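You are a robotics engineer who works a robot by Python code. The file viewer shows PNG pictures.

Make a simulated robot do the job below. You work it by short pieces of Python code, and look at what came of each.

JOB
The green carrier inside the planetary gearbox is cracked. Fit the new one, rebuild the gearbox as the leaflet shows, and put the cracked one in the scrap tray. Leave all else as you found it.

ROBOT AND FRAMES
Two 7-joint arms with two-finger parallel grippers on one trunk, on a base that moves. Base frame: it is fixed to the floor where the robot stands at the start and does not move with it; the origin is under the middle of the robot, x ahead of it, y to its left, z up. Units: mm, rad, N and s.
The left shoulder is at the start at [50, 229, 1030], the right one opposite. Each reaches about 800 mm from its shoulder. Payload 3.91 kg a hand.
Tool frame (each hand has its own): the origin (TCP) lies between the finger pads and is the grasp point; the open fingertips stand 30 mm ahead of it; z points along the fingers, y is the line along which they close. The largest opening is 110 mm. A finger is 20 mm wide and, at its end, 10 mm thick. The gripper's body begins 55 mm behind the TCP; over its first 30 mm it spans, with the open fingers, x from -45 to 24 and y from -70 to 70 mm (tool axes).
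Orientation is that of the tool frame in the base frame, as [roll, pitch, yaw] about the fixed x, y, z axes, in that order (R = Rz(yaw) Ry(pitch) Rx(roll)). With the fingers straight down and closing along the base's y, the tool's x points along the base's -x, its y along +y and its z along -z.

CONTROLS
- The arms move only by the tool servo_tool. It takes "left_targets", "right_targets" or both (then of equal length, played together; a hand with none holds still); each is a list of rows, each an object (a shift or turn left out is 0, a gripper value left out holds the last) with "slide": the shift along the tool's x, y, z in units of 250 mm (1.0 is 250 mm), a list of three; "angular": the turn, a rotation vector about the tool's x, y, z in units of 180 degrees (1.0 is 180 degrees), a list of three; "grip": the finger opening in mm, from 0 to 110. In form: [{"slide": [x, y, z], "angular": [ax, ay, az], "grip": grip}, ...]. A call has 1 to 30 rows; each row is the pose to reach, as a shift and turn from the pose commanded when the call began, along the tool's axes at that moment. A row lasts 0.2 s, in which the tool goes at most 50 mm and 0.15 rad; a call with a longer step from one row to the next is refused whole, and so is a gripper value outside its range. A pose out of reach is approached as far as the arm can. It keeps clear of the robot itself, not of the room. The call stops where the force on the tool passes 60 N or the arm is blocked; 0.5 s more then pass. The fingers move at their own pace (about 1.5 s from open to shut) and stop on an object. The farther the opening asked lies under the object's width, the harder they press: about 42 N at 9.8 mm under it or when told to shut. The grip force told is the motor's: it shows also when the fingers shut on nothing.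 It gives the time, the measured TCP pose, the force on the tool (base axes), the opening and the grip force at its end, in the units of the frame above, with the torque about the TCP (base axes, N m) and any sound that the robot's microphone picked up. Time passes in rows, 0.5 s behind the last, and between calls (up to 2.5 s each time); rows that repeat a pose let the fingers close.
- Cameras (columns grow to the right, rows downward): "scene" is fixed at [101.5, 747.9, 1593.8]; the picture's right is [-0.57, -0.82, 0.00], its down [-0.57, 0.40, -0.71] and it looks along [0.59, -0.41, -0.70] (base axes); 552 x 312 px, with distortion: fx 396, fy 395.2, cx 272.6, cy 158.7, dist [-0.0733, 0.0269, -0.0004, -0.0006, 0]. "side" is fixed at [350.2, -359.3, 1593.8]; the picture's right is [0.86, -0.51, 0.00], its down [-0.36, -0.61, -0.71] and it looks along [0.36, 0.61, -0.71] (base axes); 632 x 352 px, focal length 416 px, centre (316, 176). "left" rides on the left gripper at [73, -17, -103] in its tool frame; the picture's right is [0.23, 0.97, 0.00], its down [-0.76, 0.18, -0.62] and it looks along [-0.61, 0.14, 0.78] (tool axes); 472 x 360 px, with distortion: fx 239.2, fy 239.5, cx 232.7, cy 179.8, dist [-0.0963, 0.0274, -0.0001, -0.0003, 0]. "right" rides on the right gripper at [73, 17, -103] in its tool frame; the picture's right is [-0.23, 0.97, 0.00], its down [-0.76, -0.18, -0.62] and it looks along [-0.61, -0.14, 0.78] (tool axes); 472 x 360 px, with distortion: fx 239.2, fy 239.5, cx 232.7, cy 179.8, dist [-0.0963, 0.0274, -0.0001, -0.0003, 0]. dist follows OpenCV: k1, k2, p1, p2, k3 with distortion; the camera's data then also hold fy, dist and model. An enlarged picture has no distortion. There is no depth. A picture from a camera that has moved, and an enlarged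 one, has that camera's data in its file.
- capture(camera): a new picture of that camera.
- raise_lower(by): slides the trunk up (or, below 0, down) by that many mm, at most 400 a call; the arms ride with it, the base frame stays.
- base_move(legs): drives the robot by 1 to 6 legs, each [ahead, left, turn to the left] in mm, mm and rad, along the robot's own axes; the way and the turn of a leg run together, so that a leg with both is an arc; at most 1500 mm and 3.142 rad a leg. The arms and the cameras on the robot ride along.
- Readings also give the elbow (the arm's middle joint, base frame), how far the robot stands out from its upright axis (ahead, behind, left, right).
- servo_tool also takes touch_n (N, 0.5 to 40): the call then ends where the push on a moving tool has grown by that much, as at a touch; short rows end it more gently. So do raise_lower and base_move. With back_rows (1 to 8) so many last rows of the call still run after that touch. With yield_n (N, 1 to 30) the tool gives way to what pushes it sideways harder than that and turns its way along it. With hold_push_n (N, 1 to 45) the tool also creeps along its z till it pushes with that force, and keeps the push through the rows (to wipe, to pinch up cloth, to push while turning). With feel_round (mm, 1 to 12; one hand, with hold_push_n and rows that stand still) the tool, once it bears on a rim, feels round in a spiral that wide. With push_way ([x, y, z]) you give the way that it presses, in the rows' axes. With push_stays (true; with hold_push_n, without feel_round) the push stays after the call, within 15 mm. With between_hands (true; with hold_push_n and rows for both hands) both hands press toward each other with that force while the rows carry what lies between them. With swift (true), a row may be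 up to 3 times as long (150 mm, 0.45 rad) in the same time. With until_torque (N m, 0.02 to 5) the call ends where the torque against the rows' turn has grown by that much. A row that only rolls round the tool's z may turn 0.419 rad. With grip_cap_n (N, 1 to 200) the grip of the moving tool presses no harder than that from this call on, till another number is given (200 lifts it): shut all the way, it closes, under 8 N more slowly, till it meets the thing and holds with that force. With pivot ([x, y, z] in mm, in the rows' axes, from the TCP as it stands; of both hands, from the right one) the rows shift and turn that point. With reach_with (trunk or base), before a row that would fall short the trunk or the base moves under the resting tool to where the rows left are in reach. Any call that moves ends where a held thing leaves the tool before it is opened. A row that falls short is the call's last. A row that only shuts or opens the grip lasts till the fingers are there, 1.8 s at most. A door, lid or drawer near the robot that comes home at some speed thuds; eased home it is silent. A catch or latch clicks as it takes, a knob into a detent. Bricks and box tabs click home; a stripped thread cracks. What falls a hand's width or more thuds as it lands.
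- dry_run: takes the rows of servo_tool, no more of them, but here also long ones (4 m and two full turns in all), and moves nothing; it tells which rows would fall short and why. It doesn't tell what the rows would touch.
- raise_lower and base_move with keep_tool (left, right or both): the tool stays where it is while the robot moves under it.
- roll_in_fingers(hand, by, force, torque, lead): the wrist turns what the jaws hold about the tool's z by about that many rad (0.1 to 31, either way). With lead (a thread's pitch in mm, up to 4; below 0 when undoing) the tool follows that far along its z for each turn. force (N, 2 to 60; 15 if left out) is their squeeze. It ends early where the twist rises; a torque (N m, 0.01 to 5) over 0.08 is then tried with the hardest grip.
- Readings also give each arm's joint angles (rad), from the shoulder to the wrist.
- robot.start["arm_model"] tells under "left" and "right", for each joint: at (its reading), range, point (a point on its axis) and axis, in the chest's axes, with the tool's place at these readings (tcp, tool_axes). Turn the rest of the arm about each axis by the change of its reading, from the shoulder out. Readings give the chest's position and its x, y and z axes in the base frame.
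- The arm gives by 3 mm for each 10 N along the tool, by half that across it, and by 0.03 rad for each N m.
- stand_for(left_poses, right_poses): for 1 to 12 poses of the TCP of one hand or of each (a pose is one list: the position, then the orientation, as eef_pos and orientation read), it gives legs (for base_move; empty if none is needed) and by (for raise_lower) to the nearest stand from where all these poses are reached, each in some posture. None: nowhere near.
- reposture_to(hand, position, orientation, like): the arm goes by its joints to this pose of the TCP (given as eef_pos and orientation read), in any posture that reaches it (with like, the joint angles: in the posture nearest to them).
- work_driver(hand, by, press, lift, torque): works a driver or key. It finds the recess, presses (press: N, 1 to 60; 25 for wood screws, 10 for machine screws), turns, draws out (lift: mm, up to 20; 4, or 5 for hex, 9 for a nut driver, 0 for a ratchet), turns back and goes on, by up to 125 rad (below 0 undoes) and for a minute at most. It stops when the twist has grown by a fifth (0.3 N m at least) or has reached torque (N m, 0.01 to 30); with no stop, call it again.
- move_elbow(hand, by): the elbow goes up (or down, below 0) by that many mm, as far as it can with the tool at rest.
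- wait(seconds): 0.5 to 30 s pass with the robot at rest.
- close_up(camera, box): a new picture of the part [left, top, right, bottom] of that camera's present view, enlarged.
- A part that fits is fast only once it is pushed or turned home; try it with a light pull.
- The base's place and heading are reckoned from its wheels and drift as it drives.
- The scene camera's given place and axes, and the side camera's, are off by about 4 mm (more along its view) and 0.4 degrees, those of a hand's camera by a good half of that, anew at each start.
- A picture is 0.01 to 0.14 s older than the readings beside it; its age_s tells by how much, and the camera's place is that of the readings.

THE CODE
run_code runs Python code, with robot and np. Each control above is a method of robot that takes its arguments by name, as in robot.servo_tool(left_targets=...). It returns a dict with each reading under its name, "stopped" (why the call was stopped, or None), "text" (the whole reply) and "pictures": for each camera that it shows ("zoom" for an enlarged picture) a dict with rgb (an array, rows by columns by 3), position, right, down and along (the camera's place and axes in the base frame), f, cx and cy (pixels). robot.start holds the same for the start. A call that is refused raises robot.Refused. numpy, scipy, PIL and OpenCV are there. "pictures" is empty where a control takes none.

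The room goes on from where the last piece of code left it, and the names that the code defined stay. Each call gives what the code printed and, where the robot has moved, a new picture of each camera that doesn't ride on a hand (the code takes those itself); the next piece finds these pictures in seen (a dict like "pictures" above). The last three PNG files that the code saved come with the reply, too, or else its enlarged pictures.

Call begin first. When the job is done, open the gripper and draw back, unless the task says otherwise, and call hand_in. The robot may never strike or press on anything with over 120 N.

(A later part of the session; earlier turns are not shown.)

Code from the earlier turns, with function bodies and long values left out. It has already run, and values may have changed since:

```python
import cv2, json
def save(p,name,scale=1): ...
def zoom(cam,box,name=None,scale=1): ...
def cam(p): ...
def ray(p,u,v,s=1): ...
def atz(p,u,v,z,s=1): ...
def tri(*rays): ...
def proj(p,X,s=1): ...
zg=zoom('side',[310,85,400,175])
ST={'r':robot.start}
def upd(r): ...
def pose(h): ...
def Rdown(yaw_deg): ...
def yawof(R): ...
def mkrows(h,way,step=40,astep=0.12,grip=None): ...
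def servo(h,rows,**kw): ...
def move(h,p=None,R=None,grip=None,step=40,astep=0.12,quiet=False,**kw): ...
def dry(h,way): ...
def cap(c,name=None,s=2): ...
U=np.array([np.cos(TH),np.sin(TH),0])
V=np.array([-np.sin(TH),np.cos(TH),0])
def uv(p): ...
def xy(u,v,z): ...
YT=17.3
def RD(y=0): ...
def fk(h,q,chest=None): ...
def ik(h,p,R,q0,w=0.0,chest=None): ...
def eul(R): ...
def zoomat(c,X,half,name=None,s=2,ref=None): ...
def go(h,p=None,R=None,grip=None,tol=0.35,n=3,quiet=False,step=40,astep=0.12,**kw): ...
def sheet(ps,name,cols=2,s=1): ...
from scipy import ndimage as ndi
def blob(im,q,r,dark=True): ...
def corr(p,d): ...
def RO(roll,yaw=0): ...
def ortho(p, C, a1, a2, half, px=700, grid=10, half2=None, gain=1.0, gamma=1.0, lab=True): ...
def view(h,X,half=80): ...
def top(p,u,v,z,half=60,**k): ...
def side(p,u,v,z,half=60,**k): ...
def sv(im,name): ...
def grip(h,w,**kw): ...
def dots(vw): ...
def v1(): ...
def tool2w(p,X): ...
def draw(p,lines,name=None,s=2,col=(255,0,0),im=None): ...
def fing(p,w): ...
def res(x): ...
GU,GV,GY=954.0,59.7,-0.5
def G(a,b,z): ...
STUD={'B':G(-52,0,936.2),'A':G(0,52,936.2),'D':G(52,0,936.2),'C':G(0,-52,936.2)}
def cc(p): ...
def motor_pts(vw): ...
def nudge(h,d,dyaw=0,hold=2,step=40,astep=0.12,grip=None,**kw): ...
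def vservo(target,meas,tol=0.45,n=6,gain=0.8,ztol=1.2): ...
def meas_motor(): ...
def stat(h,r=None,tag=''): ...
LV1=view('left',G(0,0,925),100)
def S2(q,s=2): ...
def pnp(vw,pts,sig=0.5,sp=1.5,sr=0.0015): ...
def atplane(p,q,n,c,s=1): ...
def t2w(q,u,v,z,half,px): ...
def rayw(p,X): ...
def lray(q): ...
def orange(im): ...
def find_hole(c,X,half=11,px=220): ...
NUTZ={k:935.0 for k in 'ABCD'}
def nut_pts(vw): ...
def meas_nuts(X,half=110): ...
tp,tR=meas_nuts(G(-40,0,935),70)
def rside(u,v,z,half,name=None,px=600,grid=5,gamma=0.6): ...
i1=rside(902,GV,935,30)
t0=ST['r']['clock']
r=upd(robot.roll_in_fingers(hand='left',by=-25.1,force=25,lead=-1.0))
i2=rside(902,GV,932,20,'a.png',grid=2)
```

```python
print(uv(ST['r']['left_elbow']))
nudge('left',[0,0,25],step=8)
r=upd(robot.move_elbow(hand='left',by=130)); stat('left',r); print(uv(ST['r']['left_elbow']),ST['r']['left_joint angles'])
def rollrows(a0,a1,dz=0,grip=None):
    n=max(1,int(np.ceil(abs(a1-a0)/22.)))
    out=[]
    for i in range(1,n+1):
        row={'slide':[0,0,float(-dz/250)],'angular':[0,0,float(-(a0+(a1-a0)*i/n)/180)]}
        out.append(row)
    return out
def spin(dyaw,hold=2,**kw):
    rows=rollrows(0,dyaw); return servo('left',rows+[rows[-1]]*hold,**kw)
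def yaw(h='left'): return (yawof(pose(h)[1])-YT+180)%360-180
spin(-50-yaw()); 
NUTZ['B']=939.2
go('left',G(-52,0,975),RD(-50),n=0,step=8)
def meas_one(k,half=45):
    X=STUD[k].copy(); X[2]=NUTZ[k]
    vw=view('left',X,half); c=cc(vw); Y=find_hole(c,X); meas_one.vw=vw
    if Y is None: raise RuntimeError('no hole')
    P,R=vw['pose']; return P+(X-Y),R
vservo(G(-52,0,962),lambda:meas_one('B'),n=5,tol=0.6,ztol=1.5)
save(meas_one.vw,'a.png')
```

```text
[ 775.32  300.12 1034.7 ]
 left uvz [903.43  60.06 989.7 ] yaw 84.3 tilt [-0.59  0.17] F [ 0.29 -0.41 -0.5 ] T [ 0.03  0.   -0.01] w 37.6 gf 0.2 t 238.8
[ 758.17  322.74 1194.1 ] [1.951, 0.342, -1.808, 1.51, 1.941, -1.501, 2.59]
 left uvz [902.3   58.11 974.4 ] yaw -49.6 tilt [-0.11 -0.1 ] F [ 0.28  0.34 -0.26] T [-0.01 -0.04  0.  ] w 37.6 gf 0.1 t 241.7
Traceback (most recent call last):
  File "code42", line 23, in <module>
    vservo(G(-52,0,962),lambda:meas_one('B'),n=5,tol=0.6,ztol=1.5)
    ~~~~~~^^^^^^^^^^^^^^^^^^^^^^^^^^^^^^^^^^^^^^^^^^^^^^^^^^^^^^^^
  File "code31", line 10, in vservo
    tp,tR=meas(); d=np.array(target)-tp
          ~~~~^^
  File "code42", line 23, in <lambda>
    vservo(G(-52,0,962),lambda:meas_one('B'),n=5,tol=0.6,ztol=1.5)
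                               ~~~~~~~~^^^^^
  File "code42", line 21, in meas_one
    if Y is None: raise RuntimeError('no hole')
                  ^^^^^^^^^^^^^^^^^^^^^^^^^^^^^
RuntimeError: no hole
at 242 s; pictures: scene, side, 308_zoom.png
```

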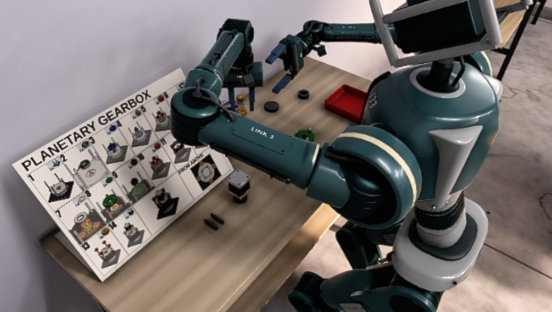

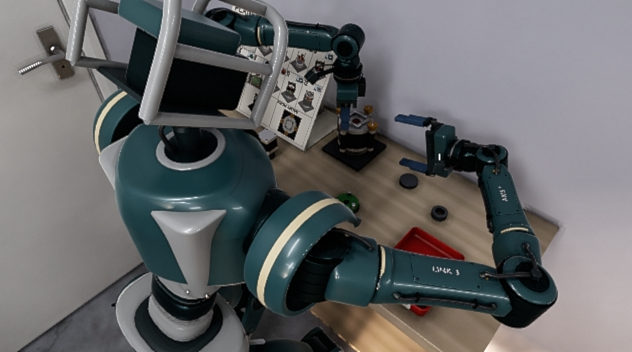

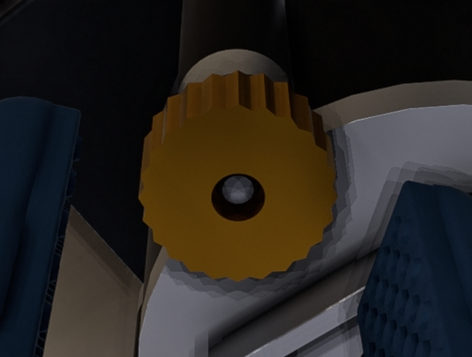

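```python
def find_hole(c,X,half=11,px=220):
    X=np.array(X,float)
    for it in range(2):
        q=uv(X); im=top(c,q[0],q[1],q[2],half,px=px,grid=0); k=px/(2*half)
        f=im.astype(float); o=ndi.gaussian_filter(f[...,0]-f[...,2],1.0)
        lev=np.percentile(o,65)
        if lev<15: return None
        m=o<0.62*lev
        lab,n=ndi.label(m); best=None
        for i in range(1,n+1):
            a=(lab==i)
            if a[0].any() or a[-1].any() or a[:,0].any() or a[:,-1].any(): continue
            a=ndi.binary_fill_holes(a); ar=a.sum()/k/k
            if 20<ar<48: best=a
        if best is None: return None
        yy,xx=ndi.center_of_mass(best); X=t2w((xx,yy),q[0],q[1],q[2],half,px)
    return X
vservo(G(-52,0,962),lambda:meas_one('B'),n=5,tol=0.6,ztol=1.5)
def meanF(r,h='left'): return uv(r.get(h+'_mean force',r[h+'_force']))
def ustroke(span,opn=33,pull=2.0):
    # closes, turns CCW by span, pulls; returns True if the nut is free (still held)
    rows=[{'grip':0},{'grip':0}]+rollrows(0,span); last=dict(rows[-1]); rows+=[last]*3
    r=servo('left',rows); F0=meanF(r); T0=r['left_wrist_torque'][2]; w=r['left_gripper_width']; z0=r['left_eef_pos'][2]
    if r['stopped']: stat('left',r); raise RuntimeError('stopped')
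    up={'slide':[0,0,-pull/250]}
    r2=servo('left',[up]*4); F1=meanF(r2); z1=r2['left_eef_pos'][2]
    snd=[l for l in (r['text']+'\n'+r2['text']).split('\n') if l.startswith('heard')]
    print('F',F0,'pull %.1f dz %.1f T %.2f w %.1f z %.1f'%(F1[2]-F0[2],z1-z0,T0,w,z0),snd)
    return F0,F1,z1-z0
def uback(span,opn=33,pull=2.0,lead=1.0):
    dz=-pull+lead*span/360
    dn={'slide':[0,0,-dz/250]}
    rows=[dn,dn,dict(dn,grip=opn),dict(dn,grip=opn)]+rollrows(0,-span,dz); rows+=[rows[-1]]*2
    r=servo('left',rows)
    if r['stopped']: stat('left',r); raise RuntimeError('stopped')
def undo(span,n,pull=2.5):
    for i in range(n):
        F0,F1,dz=ustroke(span,pull=pull)
        if F1[2]>-2.0:
            print('maybe free'); return i+1,True
        uback(span,pull=pull); undo.tot+=span
    return n,False
undo.tot=0
print(undo(130,5)); stat('left')
rside(902,GV,932,20,'a.png',grid=2);
```

```text
vs [900.89  59.19 974.4 ] err [  1.11   0.96 -12.4 ]
  vs [901.12  60.19 965.  ] err [ 0.88 -0.04 -3.  ]
  vs [901.32  59.99 963.6 ] err [ 0.68  0.16 -1.6 ]
  vs [902.01  61.64 962.9 ] err [-0.01 -1.48 -0.9 ]
  vs [902.66  58.82 960.8 ] err [-0.66  1.33  1.2 ]
F [-0.88  5.09  1.01] pull -2.0 dz 0.6 T 0.04 w 23.6 z 961.4 []
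maybe free
(1, True)
 left uvz [902.78  61.   962.  ] yaw 80.5 tilt [-0.32  0.4 ] F [-0.32  5.02 -0.9 ] T [0.13 0.02 0.  ] w 23.6 gf 41.8 t 248.2
at 248 s; pictures: scene, side, a.png
```

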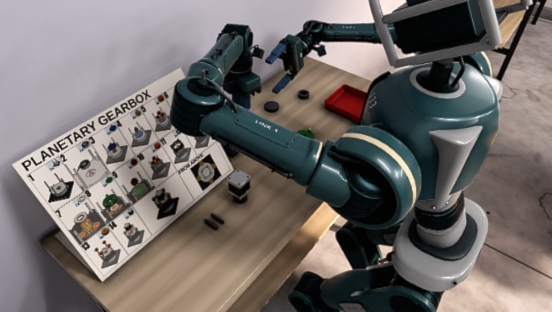

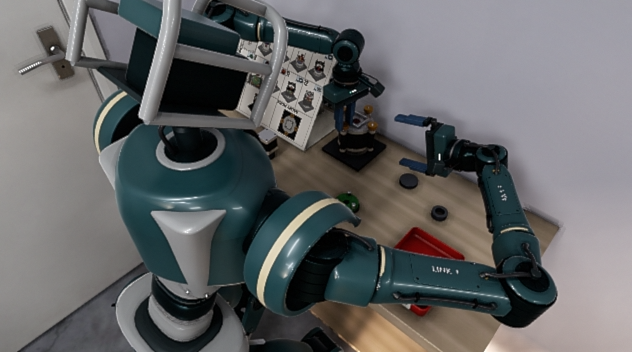

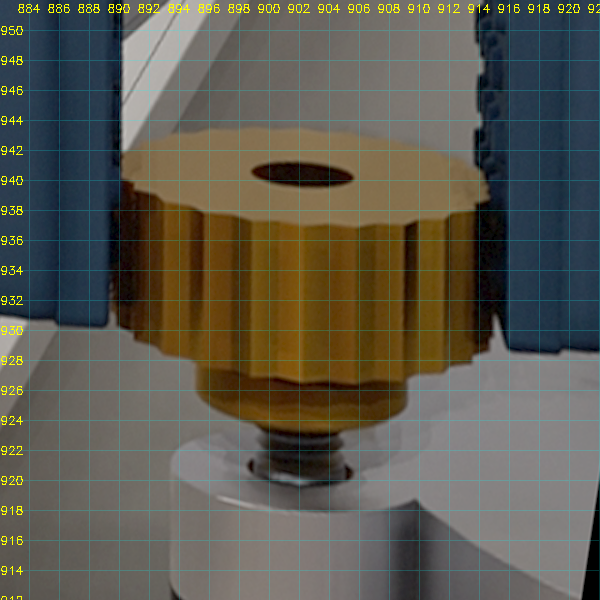

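```python
r=nudge('left',[0,0,6],step=1,touch_n=5); stat('left',r)
rside(902,GV,935,20,'a.png',grid=2);
```

```text
left uvz [903.36  60.5  969.6 ] yaw 80.5 tilt [-0.32  0.4 ] F [ 0.7  5.2 -1.8] T [ 0.18 -0.05 -0.01] w 23.6 gf 42.1 t 250.0
at 250 s; pictures: scene, side, a.png
```

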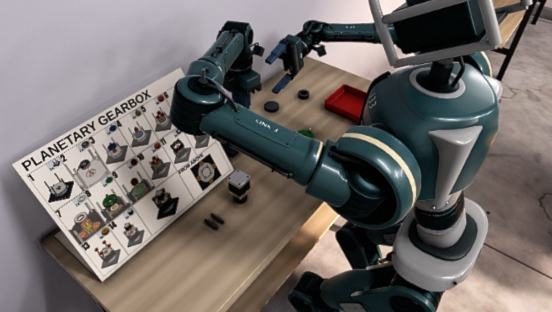

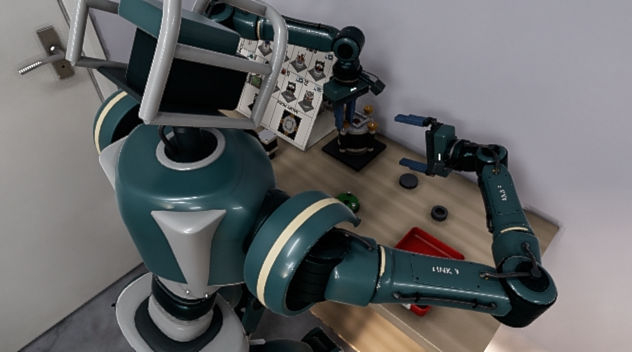

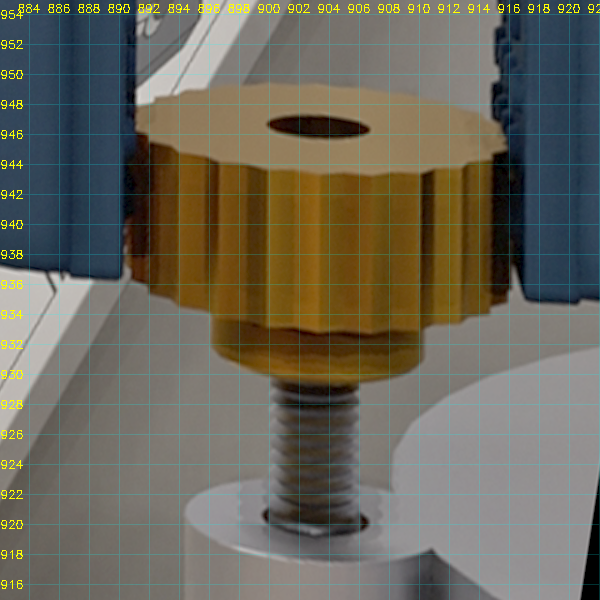

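```python
r=nudge('left',V*0.8+[0,0,1]); stat('left',r)
r=nudge('left',[0,0,14],step=1.5,touch_n=6); stat('left',r)
i1=rside(902,GV,940,22,grid=2)
NUT_IN=view('left',pose('left')[0]-[0,0,25],45)
r=nudge('left',[0,0,25],step=8); stat('left',r)
zg2=zoom('side',[310,85,400,175])
a=zg['rgb'].astype(float).mean(2);b=zg2['rgb'].astype(float).mean(2)
sheet([i1,np.dstack([a,b,b]).clip(0,127)*2],'a.png')
def plate_shift():
    z2=zoom('side',[310,85,400,175]); a=zg['rgb'].astype(np.float32).mean(2); b=z2['rgb'].astype(np.float32).mean(2)
    out=[]
    for (x0,y0,x1,y1) in [(295,305,365,345),(175,235,225,285),(405,220,450,275)]:
        m=cv2.matchTemplate(b[y0-6:y1+6,x0-12:x1+12],a[y0:y1,x0:x1],cv2.TM_CCOEFF_NORMED); _,mx,_,l=cv2.minMaxLoc(m); out.append((l[0]-12,l[1]-6,round(mx,2)))
    return out
print(plate_shift())
```

```text
left uvz [903.39  60.6  969.6 ] yaw 80.5 tilt [-0.32  0.4 ] F [-0.21  5.54 -1.15] T [0.15 0.05 0.02] w 23.6 gf 42.3 t 250.7
 left uvz [904.02  57.57 986.2 ] yaw 80.3 tilt [-0.1  -0.04] F [-0.58  0.05 -0.17] T [ 0.01 -0.    0.02] w 23.6 gf 42.0 t 253.3
 left uvz [ 903.1    59.01 1010.  ] yaw 80.3 tilt [-0.1  -0.04] F [ 0.11  0.44 -0.27] T [-0.03 -0.02 -0.03] w 23.6 gf 42.7 t 254.6
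[(0, 1, 0.97), (0, 0, 0.99), (0, 0, 0.98)]
at 255 s; pictures: scene, side, a.png
```

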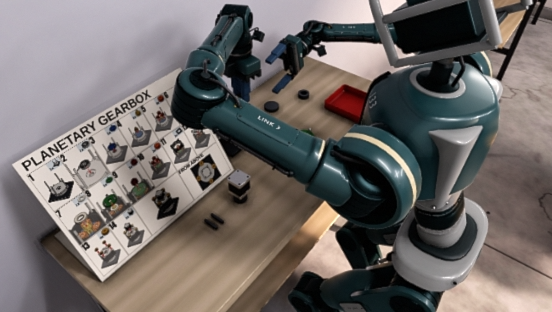

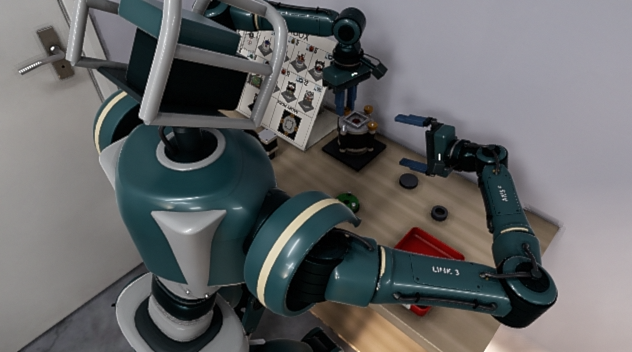

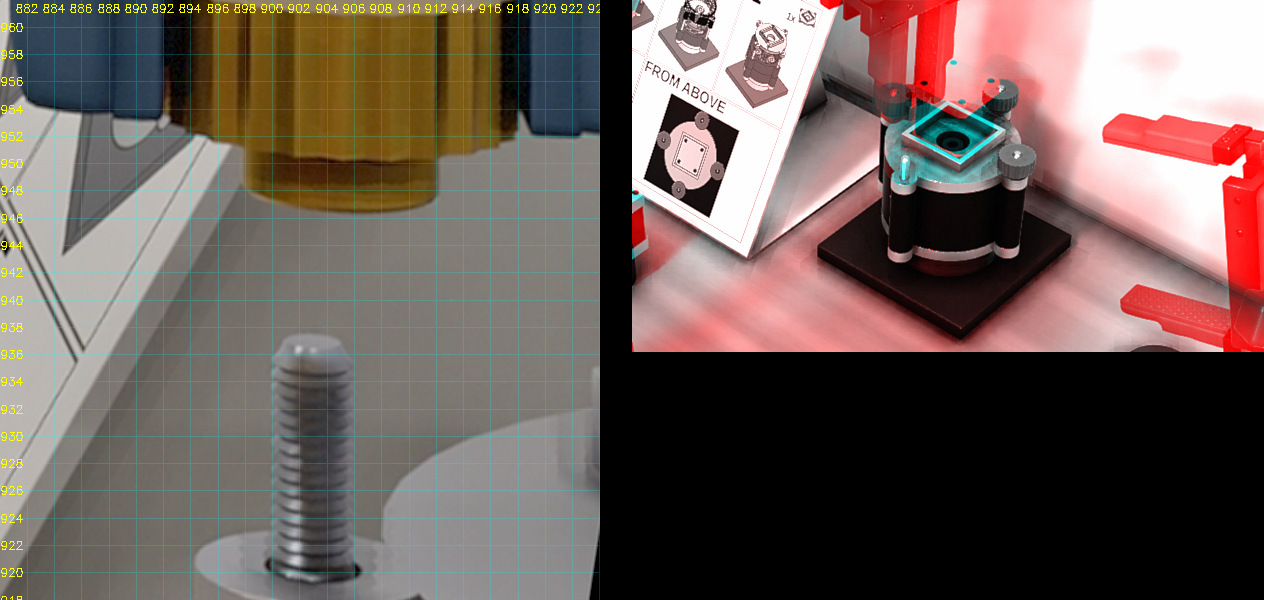

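```python
q0=np.array(ST['r']['left_joint angles'])
for p in [(730,140,853),(730,90,853),(730,40,853),(730,-5,853),(777,320,860),(770,450,860),(775,-58,860),(750,-280,880)]:
    q,e=ik('left',xy(*p),RD(0),q0,w=1); print(p,q,round(e,1),uv(fk('left',q)[2][3]))
spin(-yaw())
go('left',xy(740,140,960),RD(0),n=0)
go('left',xy(740,140,875),RD(0),n=0); print(uv(ST['r']['left_elbow']),ST['r']['left_joint angles'])
r=move('left',xy(740,140,848),RD(0),step=1.5,touch_n=3)
save(view('left',xy(740,140,830),60),'a.png')
```

```text
(730, 140, 853) [ 1.58  0.77 -1.77  2.34  1.44 -1.43  1.59] 0.0 [ 715.46  436.95 1088.23]
(730, 90, 853) [ 1.61  0.57 -1.79  2.27  1.47 -1.4   1.71] 0.0 [ 750.76  385.36 1095.63]
(730, 40, 853) [ 1.62  0.38 -1.78  2.16  1.5  -1.38  1.79] 0.0 [ 773.6   332.04 1100.  ]
(730, -5, 853) [ 1.62  0.23 -1.77  2.05  1.53 -1.38  1.83] 0.0 [ 784.86  285.1  1100.16]
(777, 320, 860) [ 1.45  1.35 -1.58  2.2   1.47 -1.48  0.86] 0.0 [ 567.37  533.77 1078.47]
(770, 450, 860) [ 1.29  1.61 -1.43  2.    1.52 -1.44  0.4 ] 0.0 [ 488.12  546.88 1090.29]
(775, -58, 860) [ 1.61  0.08 -1.73  1.76  1.58 -1.41  1.68] 0.0 [ 788.77  238.55 1098.04]
(750, -280, 880) [ 1.49 -0.4  -1.57  1.24  1.48 -1.39  1.65] 53.7 [ 753.77   94.64 1066.83]
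 left uvz [742.93 140.63 964.3 ] yaw -0.0 tilt [-0.06 -0.03] F [-1.71  0.25 -0.64] T [ 0.   -0.02 -0.03] w 23.6 gf 42.1 t 257.6
 left uvz [738.1  140.25 870.2 ] yaw -0.0 tilt [-0.06 -0.03] F [ 0.28 -0.04 -1.13] T [-0.02  0.01  0.  ] w 23.6 gf 41.7 t 258.7
[ 715.31  434.96 1112.8 ] [1.679, 0.764, -1.799, 2.323, 1.524, -1.405, 1.564]
 left uvz [738.58 140.1  856.9 ] yaw -0.0 tilt [-0.06 -0.03] F [ 0.79 -0.14  0.  ] T [ 0.03  0.01 -0.01] w 23.6 gf 42.0 t 261.8
   >> stopped in row 13 (left hand): touch
at 262 s; pictures: scene, side, a.png
```

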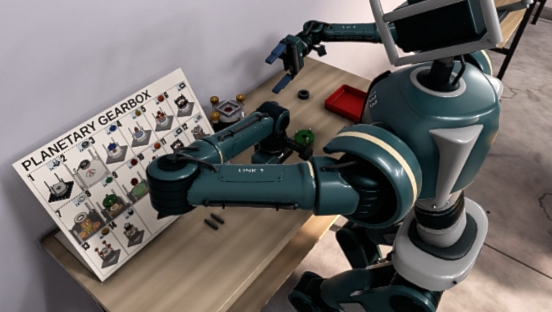

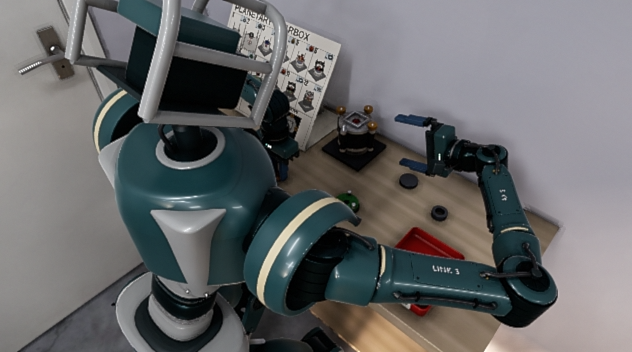

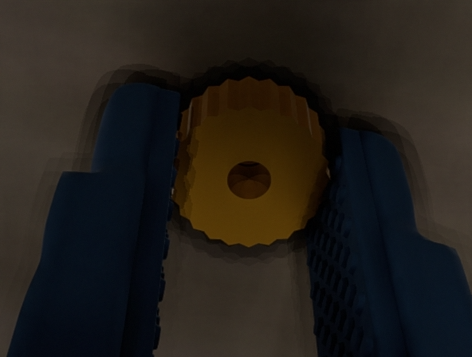

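```python
nudge('left',[0,0,-0.7]); grip('left',36); 
PARK={'nutB':pose('left')[0]}
nudge('left',[0,0,30],step=10)
vw=view('left',PARK['nutB']-[0,0,22],50); Y=find_hole(cc(vw),np.r_[PARK['nutB'][:2],835]); print(uv(Y))
NUTZ['B']=None
go('left',xy(760,100,1000),RD(0),n=0)
go('left',G(0,-52,1000),RD(0),n=0)
spin(-90)
go('left',G(0,-52,975),RD(-90),n=0,step=8)
stat('left'); print(ST['r']['left_joint angles'])
zoom('side',[335,30,405,130],'a.png',2)
Rb=cap('right','b.png'); Rb['pose']=pose('right'); Rb['hand']='right'
```

```text
Traceback (most recent call last):
  File "code47", line 5, in <module>
    vw=view('left',PARK['nutB']-[0,0,22],50); Y=find_hole(cc(vw),np.r_[PARK['nutB'][:2],835]); print(uv(Y))
                                                                                                     ~~^^^
  File "code11", line 7, in uv
    def uv(p): p=np.array(p,float); return np.array([p@U,p@V,p[2]])
                                                     ~^~
ValueError: matmul: Input operand 0 does not have enough dimensions (has 0, gufunc core with signature (n?,k),(k,m?)->(n?,m?) requires 1)
at 265 s; pictures: scene, side, 354_zoom.png
```

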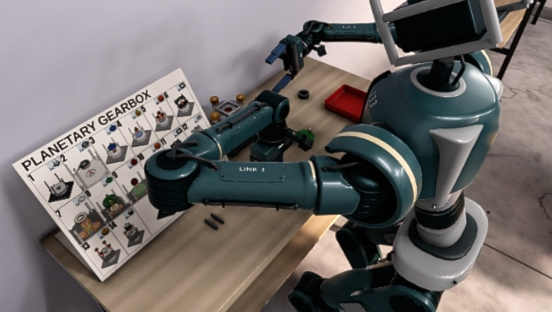

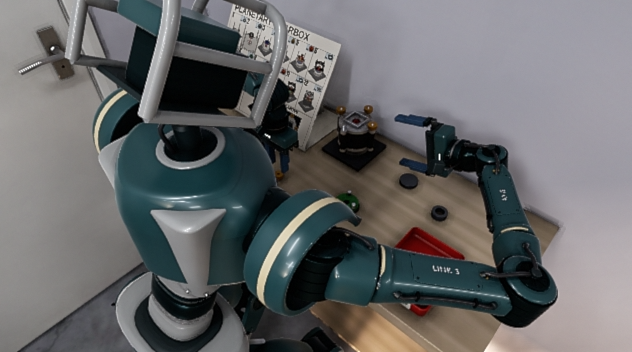

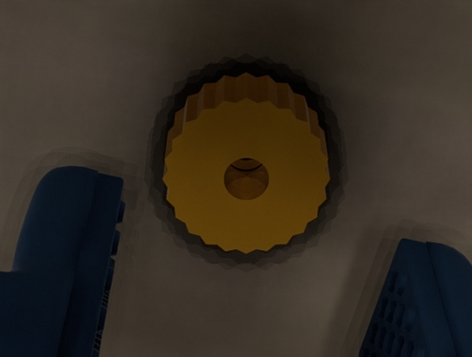

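```python
def find_circle(c,X,r,fn=None,sign=1,search=4,k=12,ang=None,d=0.35,ret=False):
    # circle of radius r in the level plane through X; sign +1: brighter outside; 0: either
    q=uv(X); half=r+search+2; px=int(2*half*k); k=px/(2*half)
    im=top(c,q[0],q[1],q[2],half,px=px,grid=0).astype(np.float32)
    g=im[...,0] if fn is None else fn(im)
    g=cv2.GaussianBlur(np.sqrt(np.maximum(g,0)+4).astype(np.float32),(0,0),1.2)
    A=np.radians(np.arange(0,360,6) if ang is None else np.array(ang))
    def score(cx,cy):
        cx=np.asarray(cx,float)[...,None];cy=np.asarray(cy,float)[...,None]
        f=lambda rr: ndi.map_coordinates(g,[cy-rr*k*np.sin(A),cx+rr*k*np.cos(A)],order=1,mode='nearest')
        df=f(r+d)-f(r-d)
        df=np.abs(df) if sign==0 else df*sign
        return np.tanh(df/1.0).mean(-1)+0.1*np.clip(df,-3,3).mean(-1)
    c0=(px-1)/2; o=np.arange(-search,search+.01,0.2)*k
    S=score(*np.meshgrid(c0+o,c0+o)); j,i=np.unravel_index(S.argmax(),S.shape); cx,cy=c0+o[i],c0+o[j]
    o=np.arange(-0.3,0.31,0.04)*k; S=score(*np.meshgrid(cx+o,cy+o)); j,i=np.unravel_index(S.argmax(),S.shape); cx,cy=cx+o[i],cy+o[j]
    Y=t2w((cx,cy),q[0],q[1],q[2],half,px); find_circle.s=float(S.max())
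    return Y
def find_hole(c,X,search=5):
    Y=find_circle(c,X,3.25,fn=lambda im: im[...,0]-im[...,2],search=search)
    return Y if find_circle.s>0.55 else None
Y=find_hole(cc(vw),np.r_[PARK['nutB'][:2],835]); print(find_circle.s,uv(Y),uv(PARK['nutB']))
print(pnp(LV1,nut_pts(LV1))[1],LV1['e'],find_circle.s)
NUTZ['B']=None
go('left',xy(760,100,1000),RD(0),n=0)
go('left',G(0,-52,1000),RD(0),n=0)
spin(-90)
go('left',G(0,-52,975),RD(-90),n=0,step=8)
print(ST['r']['left_joint angles'])
ZS=zoom('side',[335,30,405,130],'a.png',2)
Rb=cap('right','b.png'); Rb['pose']=pose('right'); Rb['hand']='right'
```

```text
1.0684679746627808 [736.9  139.86 835.  ] [738.76 139.   855.1 ]
1.055530337188145 [-0.2   1.23  1.72 -0.    0.    0.  ] 1.297991156578064
 left uvz [760.24 100.05 999.5 ] yaw -0.0 tilt [-0.06 -0.03] F [0.06 0.13 0.2 ] T [-0.02 -0.    0.01] w 36.1 gf 0.0 t 265.9
 left uvz [ 948.     10.46 1000.9 ] yaw -0.0 tilt [-0.17 -0.03] F [ 1.03 -0.19  0.38] T [ 0.01 -0.03 -0.04] w 36.1 gf 0.1 t 267.6
 left uvz [955.03   8.48 976.2 ] yaw -90.2 tilt [ 0.26 -0.23] F [-0.13  0.05 -0.27] T [-0.02  0.01 -0.03] w 36.1 gf 0.0 t 270.3
[1.73, 0.131, -1.573, 1.147, 1.707, -1.648, -0.545]
at 270 s; pictures: scene, side, a.png, b.png
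```

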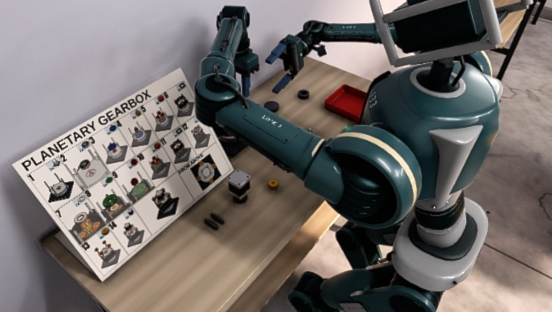

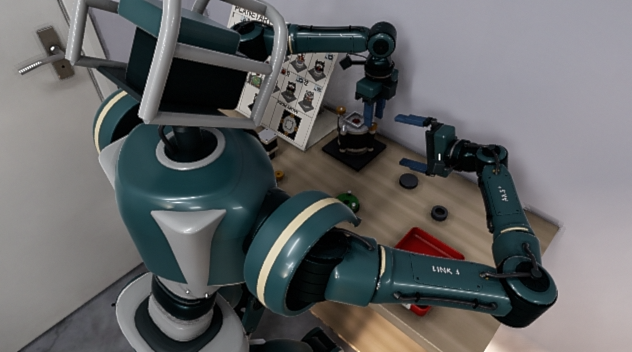

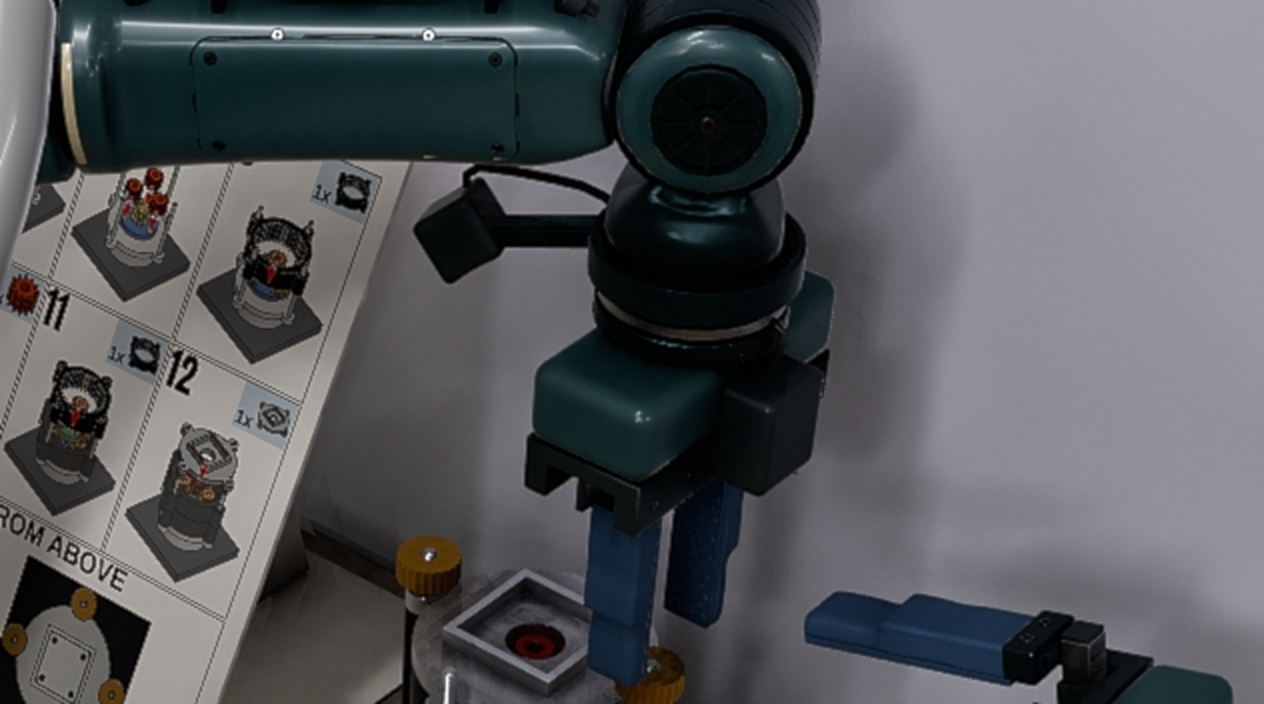

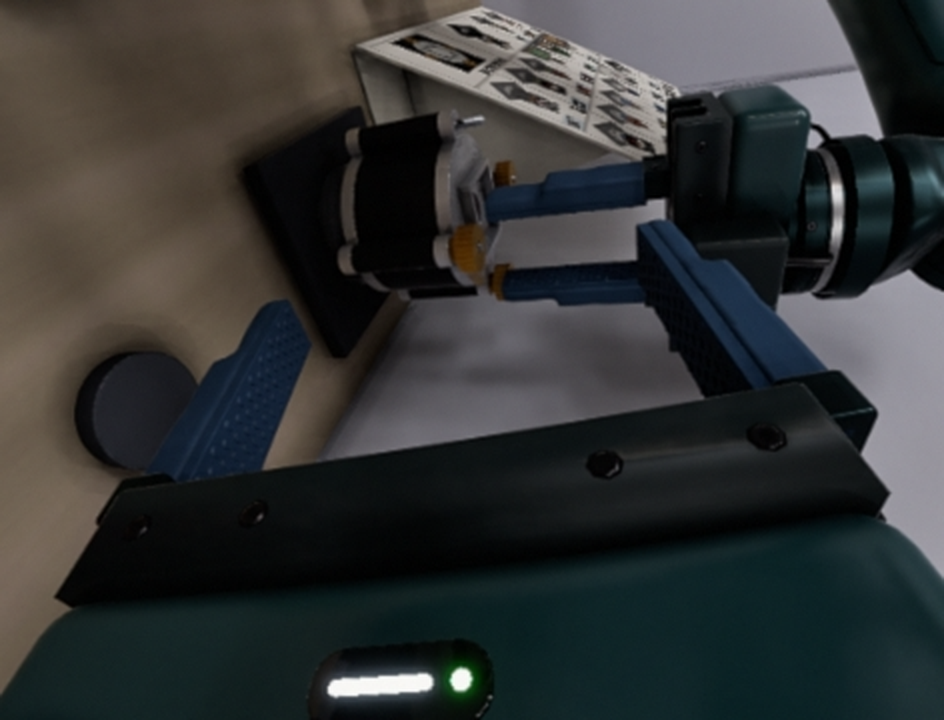

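```python
P,R=pose('left'); c=cc(Rb)
for q in [(785,238),(780,305),(700,243)]: print('box',R.T@(atplane(c,q,R[:,0],P@R[:,0]-45,2)-P))
for q in [(822,378),(770,408),(765,492),(810,455),(720,470)]: print('box side',R.T@(atplane(ZS,q,R[:,0],P@R[:,0]-45,2)-P))
spin(-10)
vservo(G(0,-52,960),lambda:meas_one('C'),n=4,tol=0.7,ztol=1.5)
def undo(span,n,pull=2.5,skip=0):
    for i in range(n):
        if i<skip:
            rows=[{'grip':0},{'grip':0}]+rollrows(0,span); rows+=[dict(rows[-1])]*3
            r=servo('left',rows); print('F',meanF(r),'T',r['left_wrist_torque'][2],'w',r['left_gripper_width'],'z',r['left_eef_pos'][2],[l for l in r['text'].split('\n') if l.startswith('heard')])
            if r['stopped']: stat('left',r); raise RuntimeError('stopped')
            uback(span,pull=0); undo.tot+=span; continue
        F0,F1,dz=ustroke(span,pull=pull); undo.tot+=span
        if F1[2]>-2.0 and F1[2]-F0[2]>-2.5:
            print('maybe free after',undo.tot); return i+1,True
        uback(span,pull=pull)
    return n,False
undo.tot=0
print(undo(110,10,skip=6)); stat('left')
rside(GU,7.7,932,25,'a.png',grid=2);
```

```text
box [-45.   -15.15 -91.91]
box [-45.    14.94 -94.57]
box [-45.   -15.58 -61.94]
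box side [-45.     2.08 -98.18]
box side [ -45.    -27.43 -101.23]
box side [-45.   -23.29 -67.34]
box side [-45.     1.88 -68.93]
box side [-45.   -52.34 -90.58]
  vs [953.66  10.45 975.2 ] err [ -0.12  -2.74 -15.2 ]
  vs [952.89   9.33 963.1 ] err [ 0.65 -1.63 -3.1 ]
  vs [953.72   5.28 960.1 ] err [-0.17  2.42 -0.1 ]
  vs [953.37   7.62 959.9 ] err [0.18 0.08 0.1 ]
F [-5.34  2.75 -0.38] T -0.01 w 23.7 z 960.1 []
F [-0.67  3.92  1.68] T 0.02 w 23.1 z 960.8 []
F [-2.36  3.27  1.47] T -0.02 w 23.4 z 960.3 []
F [-2.24  2.67  0.63] T -0.04 w 23.7 z 961.6 []
F [-2.16  4.59  0.37] T -0.05 w 23.1 z 961.5 []
F [-1.21  3.77  0.09] T -0.01 w 23.6 z 960.9 []
F [-3.9   3.5   2.44] pull -3.7 dz 0.0 T -0.06 w 23.5 z 963.5 []
F [-1.66  1.84  0.12] pull -3.5 dz 0.0 T 0.00 w 23.2 z 962.6 []
F [-2.44  5.07  0.75] pull -3.9 dz 0.0 T -0.02 w 23.3 z 964.1 []
F [0.02 3.45 2.14] pull -5.6 dz 0.0 T -0.03 w 23.7 z 964.8 []
(10, False)
 left uvz [957.06   6.59 963.5 ] yaw -100.0 tilt [ 0.34 -0.23] F [-0.85 -0.05  0.  ] T [-0.01 -0.05  0.06] w 32.9 gf 0.1 t 328.2
at 328 s; pictures: scene, side, a.png
```

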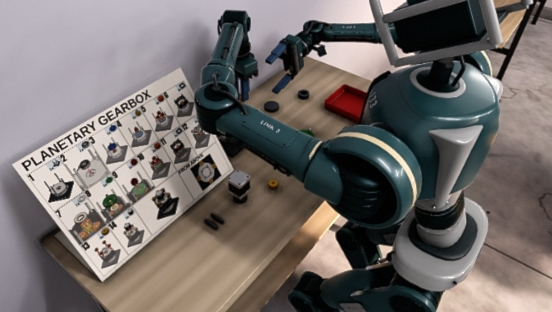

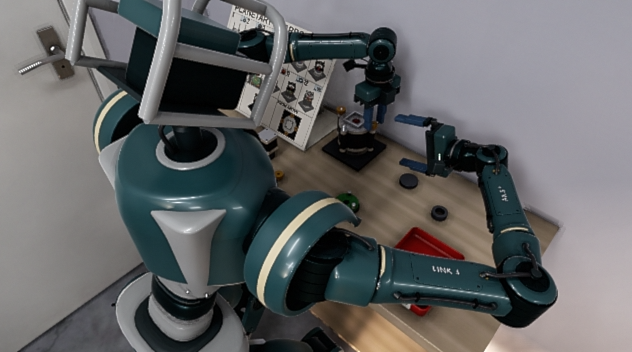

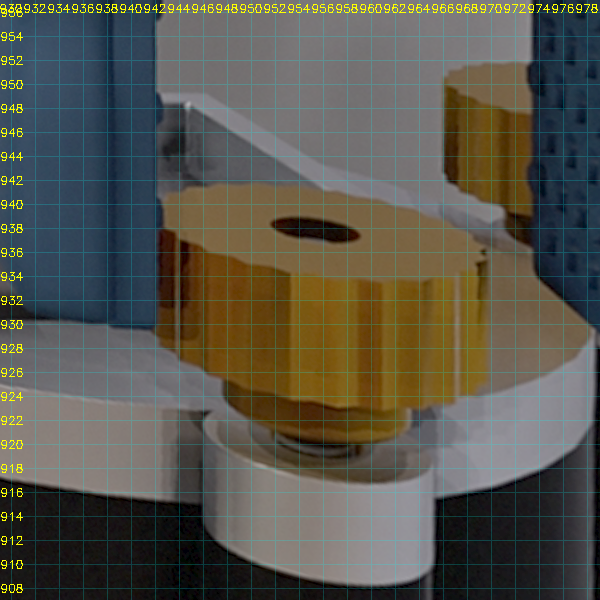

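```python
n,free=undo(110,6)
def liftnut():
    r=nudge('left',[0,0,7],step=1,touch_n=5); stat('left',r)
    if r['stopped']: return False
    r=nudge('left',[0,0,14],step=1.5,touch_n=6); stat('left',r)
    if r['stopped']: return False
    nudge('left',[0,0,22],step=8); return True
def parknut(name,u,v):
    P=uv(pose('left')[0])
    go('left',xy(min(P[0],930),min(max(P[1],20),80),1010),None,n=0,quiet=True)
    spin(-yaw())
    go('left',xy(u,v,960),RD(0),n=0,quiet=True)
    go('left',xy(u,v,877),RD(0),n=0,step=25,quiet=True)
    r=move('left',xy(u,v,845),RD(0),step=1.5,touch_n=3)
    assert r['stopped']
    nudge('left',[0,0,-0.7]); grip('left',36); P=pose('left')[0]
    nudge('left',[0,0,30],step=10)
    vw=view('left',P-[0,0,22],50); Y=find_hole(cc(vw),np.r_[P[:2],835]); PARK[name]=Y if Y is not None else P
    print(name,find_circle.s,uv(PARK[name])); return vw
if free and liftnut():
    NUTZ['C']=None
    save(parknut('nutC',740,90),'a.png')
```

```text
F [-1.75  2.68  1.52] pull -5.3 dz 0.0 T -0.06 w 23.1 z 964.3 []
F [-0.58  2.94  2.81] pull -6.3 dz 0.0 T 0.02 w 23.2 z 964.1 []
F [-5.34  2.42 -0.28] pull -3.4 dz 0.0 T -0.01 w 23.7 z 964.0 []
F [-1.91  2.81 -0.03] pull -0.5 dz 1.9 T -0.03 w 23.7 z 964.5 []
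maybe free after 1540
 left uvz [956.54   7.28 972.6 ] yaw 9.9 tilt [ 0.21 -0.23] F [-1.84 -0.77 -0.82] T [-0.03  0.1   0.06] w 23.7 gf 42.3 t 351.8
 left uvz [955.77   6.16 988.7 ] yaw 9.9 tilt [ 0.36 -0.09] F [-0.15 -0.04 -0.47] T [ 0.01  0.02 -0.01] w 23.7 gf 42.2 t 354.4
 left uvz [743.01  92.12 859.6 ] yaw -0.0 tilt [0.   0.03] F [-0.62  1.03  0.5 ] T [ 0.01 -0.04  0.02] w 23.7 gf 42.1 t 363.6
   >> stopped in row 14 (left hand): touch
nutC 1.1749097108840942 [741.88  91.16 835.  ]
at 366 s; pictures: scene, side, a.png
```

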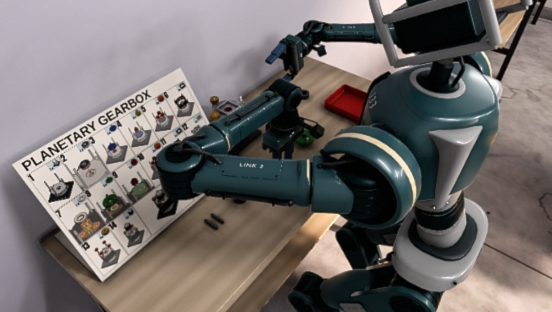

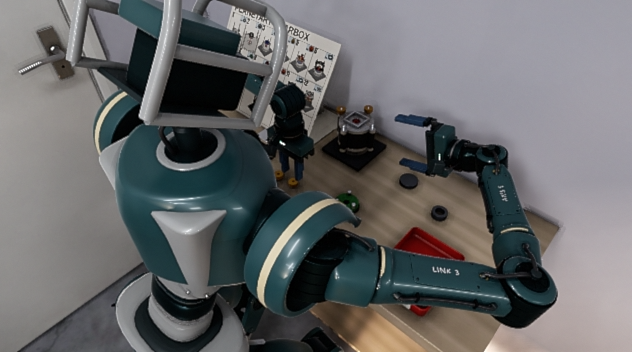

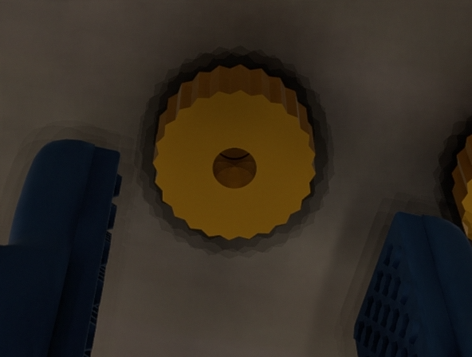

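```python
go('left',xy(780,70,1000),RD(0),n=0,quiet=True)
go('left',G(10,0,995),RD(0),n=0)
r=move('left',G(52,0,980),RD(0),step=4,touch_n=4); print(ST['r']['left_joint angles'],uv(ST['r']['left_elbow']))
zoom('side',[345,20,425,135],'a.png',2)
zoom('scene',[200,0,300,100],'b.png',1.5)
```

```text
left uvz [963.72  61.29 994.8 ] yaw -0.0 tilt [-0.06  0.03] F [ 0.92 -0.14 -0.06] T [-0.03  0.01  0.  ] w 35.6 gf 0.1 t 369.0
 left uvz [1004.02   57.85  979.3 ] yaw -0.0 tilt [-0.06  0.03] F [-0.18 -0.26 -0.8 ] T [-0.03 -0.   -0.03] w 35.6 gf 0.2 t 371.8
[1.691, 0.143, -1.501, 0.934, 1.614, -1.712, 0.806] [ 786.09  258.01 1122.7 ]
at 372 s; pictures: scene, side, a.png, b.png
```

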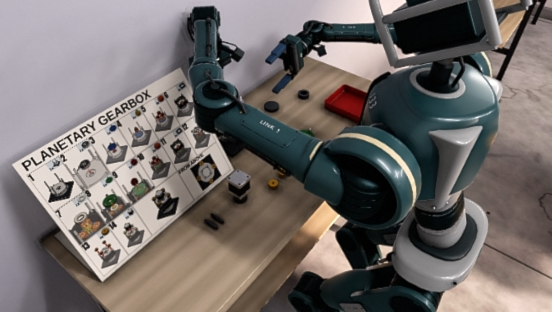

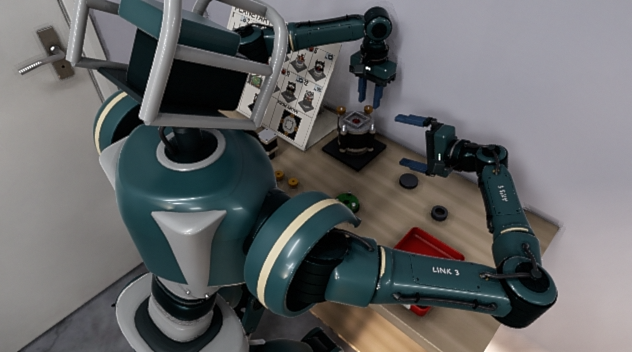

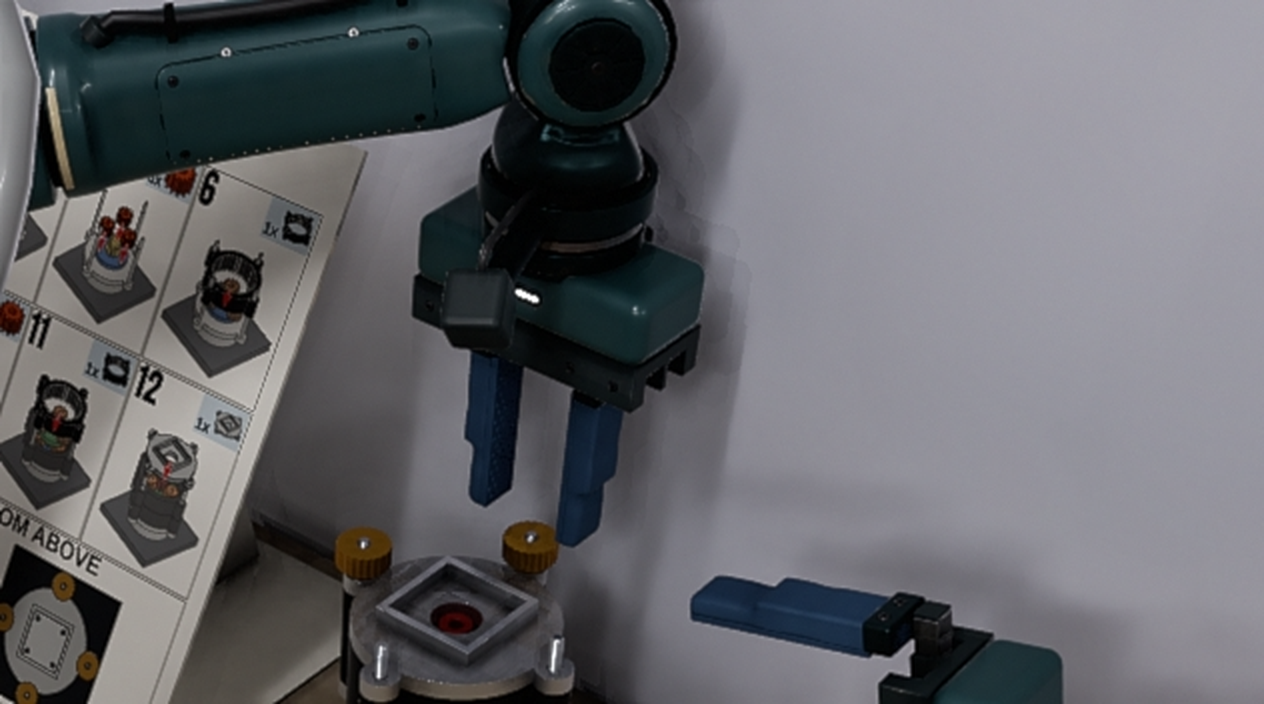

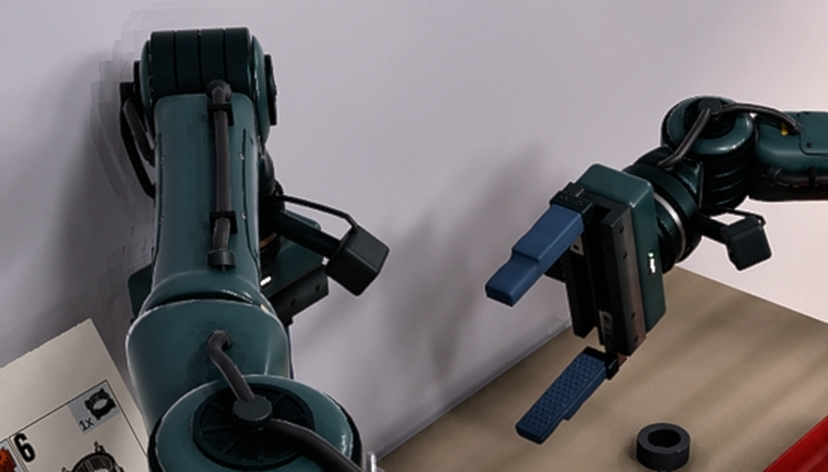

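```python
r=nudge('left',[0,0,0],dyaw=-30,astep=0.1,touch_n=4); stat('left',r)
assert not r['stopped']
vservo(G(52,0,960),lambda:meas_one('D'),n=5,tol=0.7,ztol=1.5)
undo.tot=0
print(undo(60,4,skip=4)); stat('left')
rside(1006,GV,932,22,'a.png',grid=2);
```

```text
left uvz [1005.48   57.81  980.2 ] yaw -30.1 tilt [-0.02 -0.03] F [0.45 0.14 0.13] T [-0.01 -0.01  0.  ] w 35.6 gf 0.2 t 373.6
  vs [1002.9    58.11  980.2 ] err [  3.1    1.13 -20.2 ]
  vs [1005.17   57.96  964.2 ] err [ 0.83  1.29 -4.2 ]
  vs [1007.61   59.22  961.2 ] err [-1.61  0.03 -1.2 ]
  vs [1003.93   59.79  961.5 ] err [ 2.07 -0.54 -1.5 ]
  vs [1005.63   59.18  959.2 ] err [0.37 0.07 0.8 ]
F [-3.21 -1.22  0.05] T -0.02 w 23.1 z 960.0 []
F [-0.51  0.37  0.41] T 0.04 w 23.2 z 958.4 []
F [-1.4   0.44  0.51] T 0.04 w 23.3 z 958.5 []
F [-2.75 -0.78  0.17] T -0.03 w 23.2 z 958.3 []
(4, False)
 left uvz [1007.76   59.41  960.  ] yaw -30.2 tilt [ 0.37 -0.04] F [ 0.92 -0.08  0.2 ] T [ 0.03 -0.01  0.03] w 33.4 gf 0.1 t 393.8
at 394 s; pictures: scene, side, a.png
```

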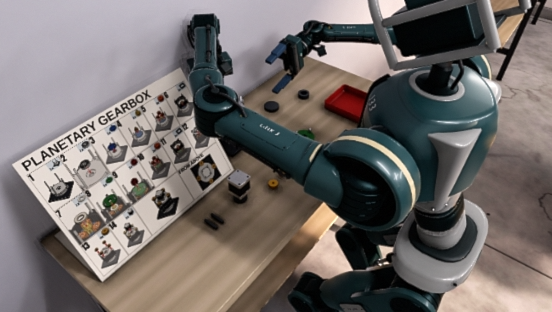

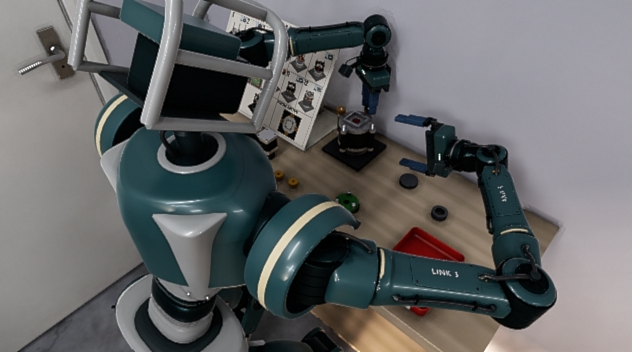

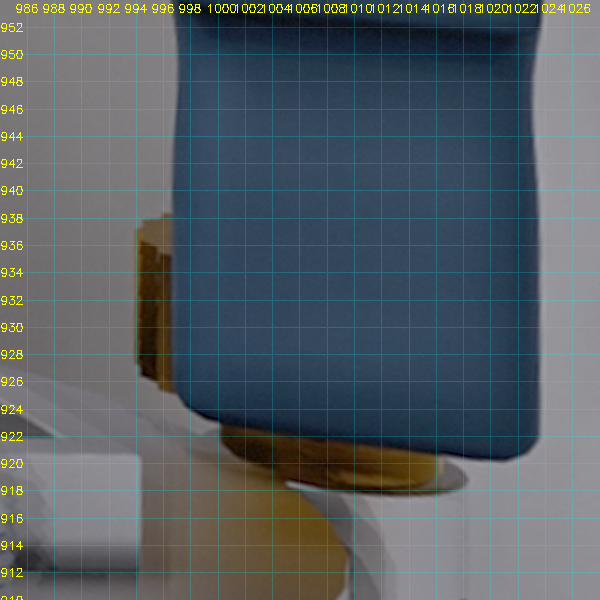

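```python
print(uv(ST['r']['chest position']),ST['r']['robot x, y, heading'])
n,free=undo(60,26,skip=18)
print(n,free,undo.tot)
if free and liftnut():
    NUTZ['D']=None
    r=nudge('left',-U*50,step=10)
    save(parknut('nutD',740,42),'a.png')
else: rside(1006,GV,932,22,'a.png',grid=2)
```

```text
[ 425.15    8.14 1083.5 ] [406.6, 137.7, 0.292]
F [-2.9   2.63  2.37] T 0.0 w 23.4 z 960.5 []
F [-0.83  0.02  0.08] T -0.05 w 23.3 z 959.1 []
F [1.94 1.01 0.08] T 0.02 w 23.1 z 961.3 []
F [-0.39  0.71  2.62] T -0.05 w 23.3 z 960.1 []
F [-4.79 -1.83  0.22] T -0.04 w 23.3 z 961.4 []
F [-0.71  0.9  -0.48] T 0.0 w 23.1 z 960.6 []
F [-3.4   1.9  -0.04] T -0.05 w 23.1 z 961.9 []
F [-2.6  -1.15  1.23] T -0.03 w 23.3 z 962.2 []
F [-3.83  0.81  0.04] T 0.01 w 23.0 z 960.3 []
F [-1.02  3.91 -0.16] T -0.04 w 23.3 z 961.2 []
F [0.13 0.71 0.34] T 0.03 w 23.4 z 960.8 []
F [-0.6   0.4  -0.15] T 0.0 w 23.2 z 961.1 []
F [-3.94 -1.78 -0.33] T 0.01 w 23.1 z 962.7 []
F [-0.04 -0.19  0.52] T 0.0 w 23.3 z 962.0 []
F [-1.13  0.21  0.9 ] T 0.04 w 23.2 z 963.1 []
F [-2.36 -2.14  0.13] T 0.01 w 23.4 z 962.4 []
F [-2.83 -1.83  0.16] T -0.01 w 23.1 z 962.5 []
F [-2.62  1.53  0.  ] T -0.04 w 23.4 z 963.2 []
F [-4.13  0.24  0.68] pull -3.9 dz 0.0 T -0.03 w 23.2 z 962.9 []
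F [-1.25  0.49 -0.17] pull -3.4 dz 0.0 T 0.03 w 23.2 z 963.9 []
F [-0.32 -0.66 -0.09] pull -0.5 dz 2.9 T 0.00 w 23.7 z 962.5 []
maybe free after 1500
21 True 1500
 left uvz [1008.22   58.53  974.4 ] yaw 30.1 tilt [0.08 0.09] F [-0.14  0.58 -0.66] T [ 0.03  0.   -0.01] w 23.7 gf 41.7 t 490.1
 left uvz [1008.9    59.05  988.  ] yaw 30.1 tilt [ 0.14 -0.02] F [ 0.05 -0.52 -0.48] T [ 0.04 -0.    0.03] w 23.7 gf 41.5 t 492.7
 left uvz [739.97  39.65 857.6 ] yaw 0.2 tilt [-0.23 -0.03] F [-0.97 -0.43  0.1 ] T [-0.03 -0.01  0.01] w 23.7 gf 41.7 t 503.8
   >> stopped in row 17 (left hand): touch
nutD 1.1219408512115479 [737.61  41.02 835.  ]
at 507 s; pictures: scene, side, a.png
```

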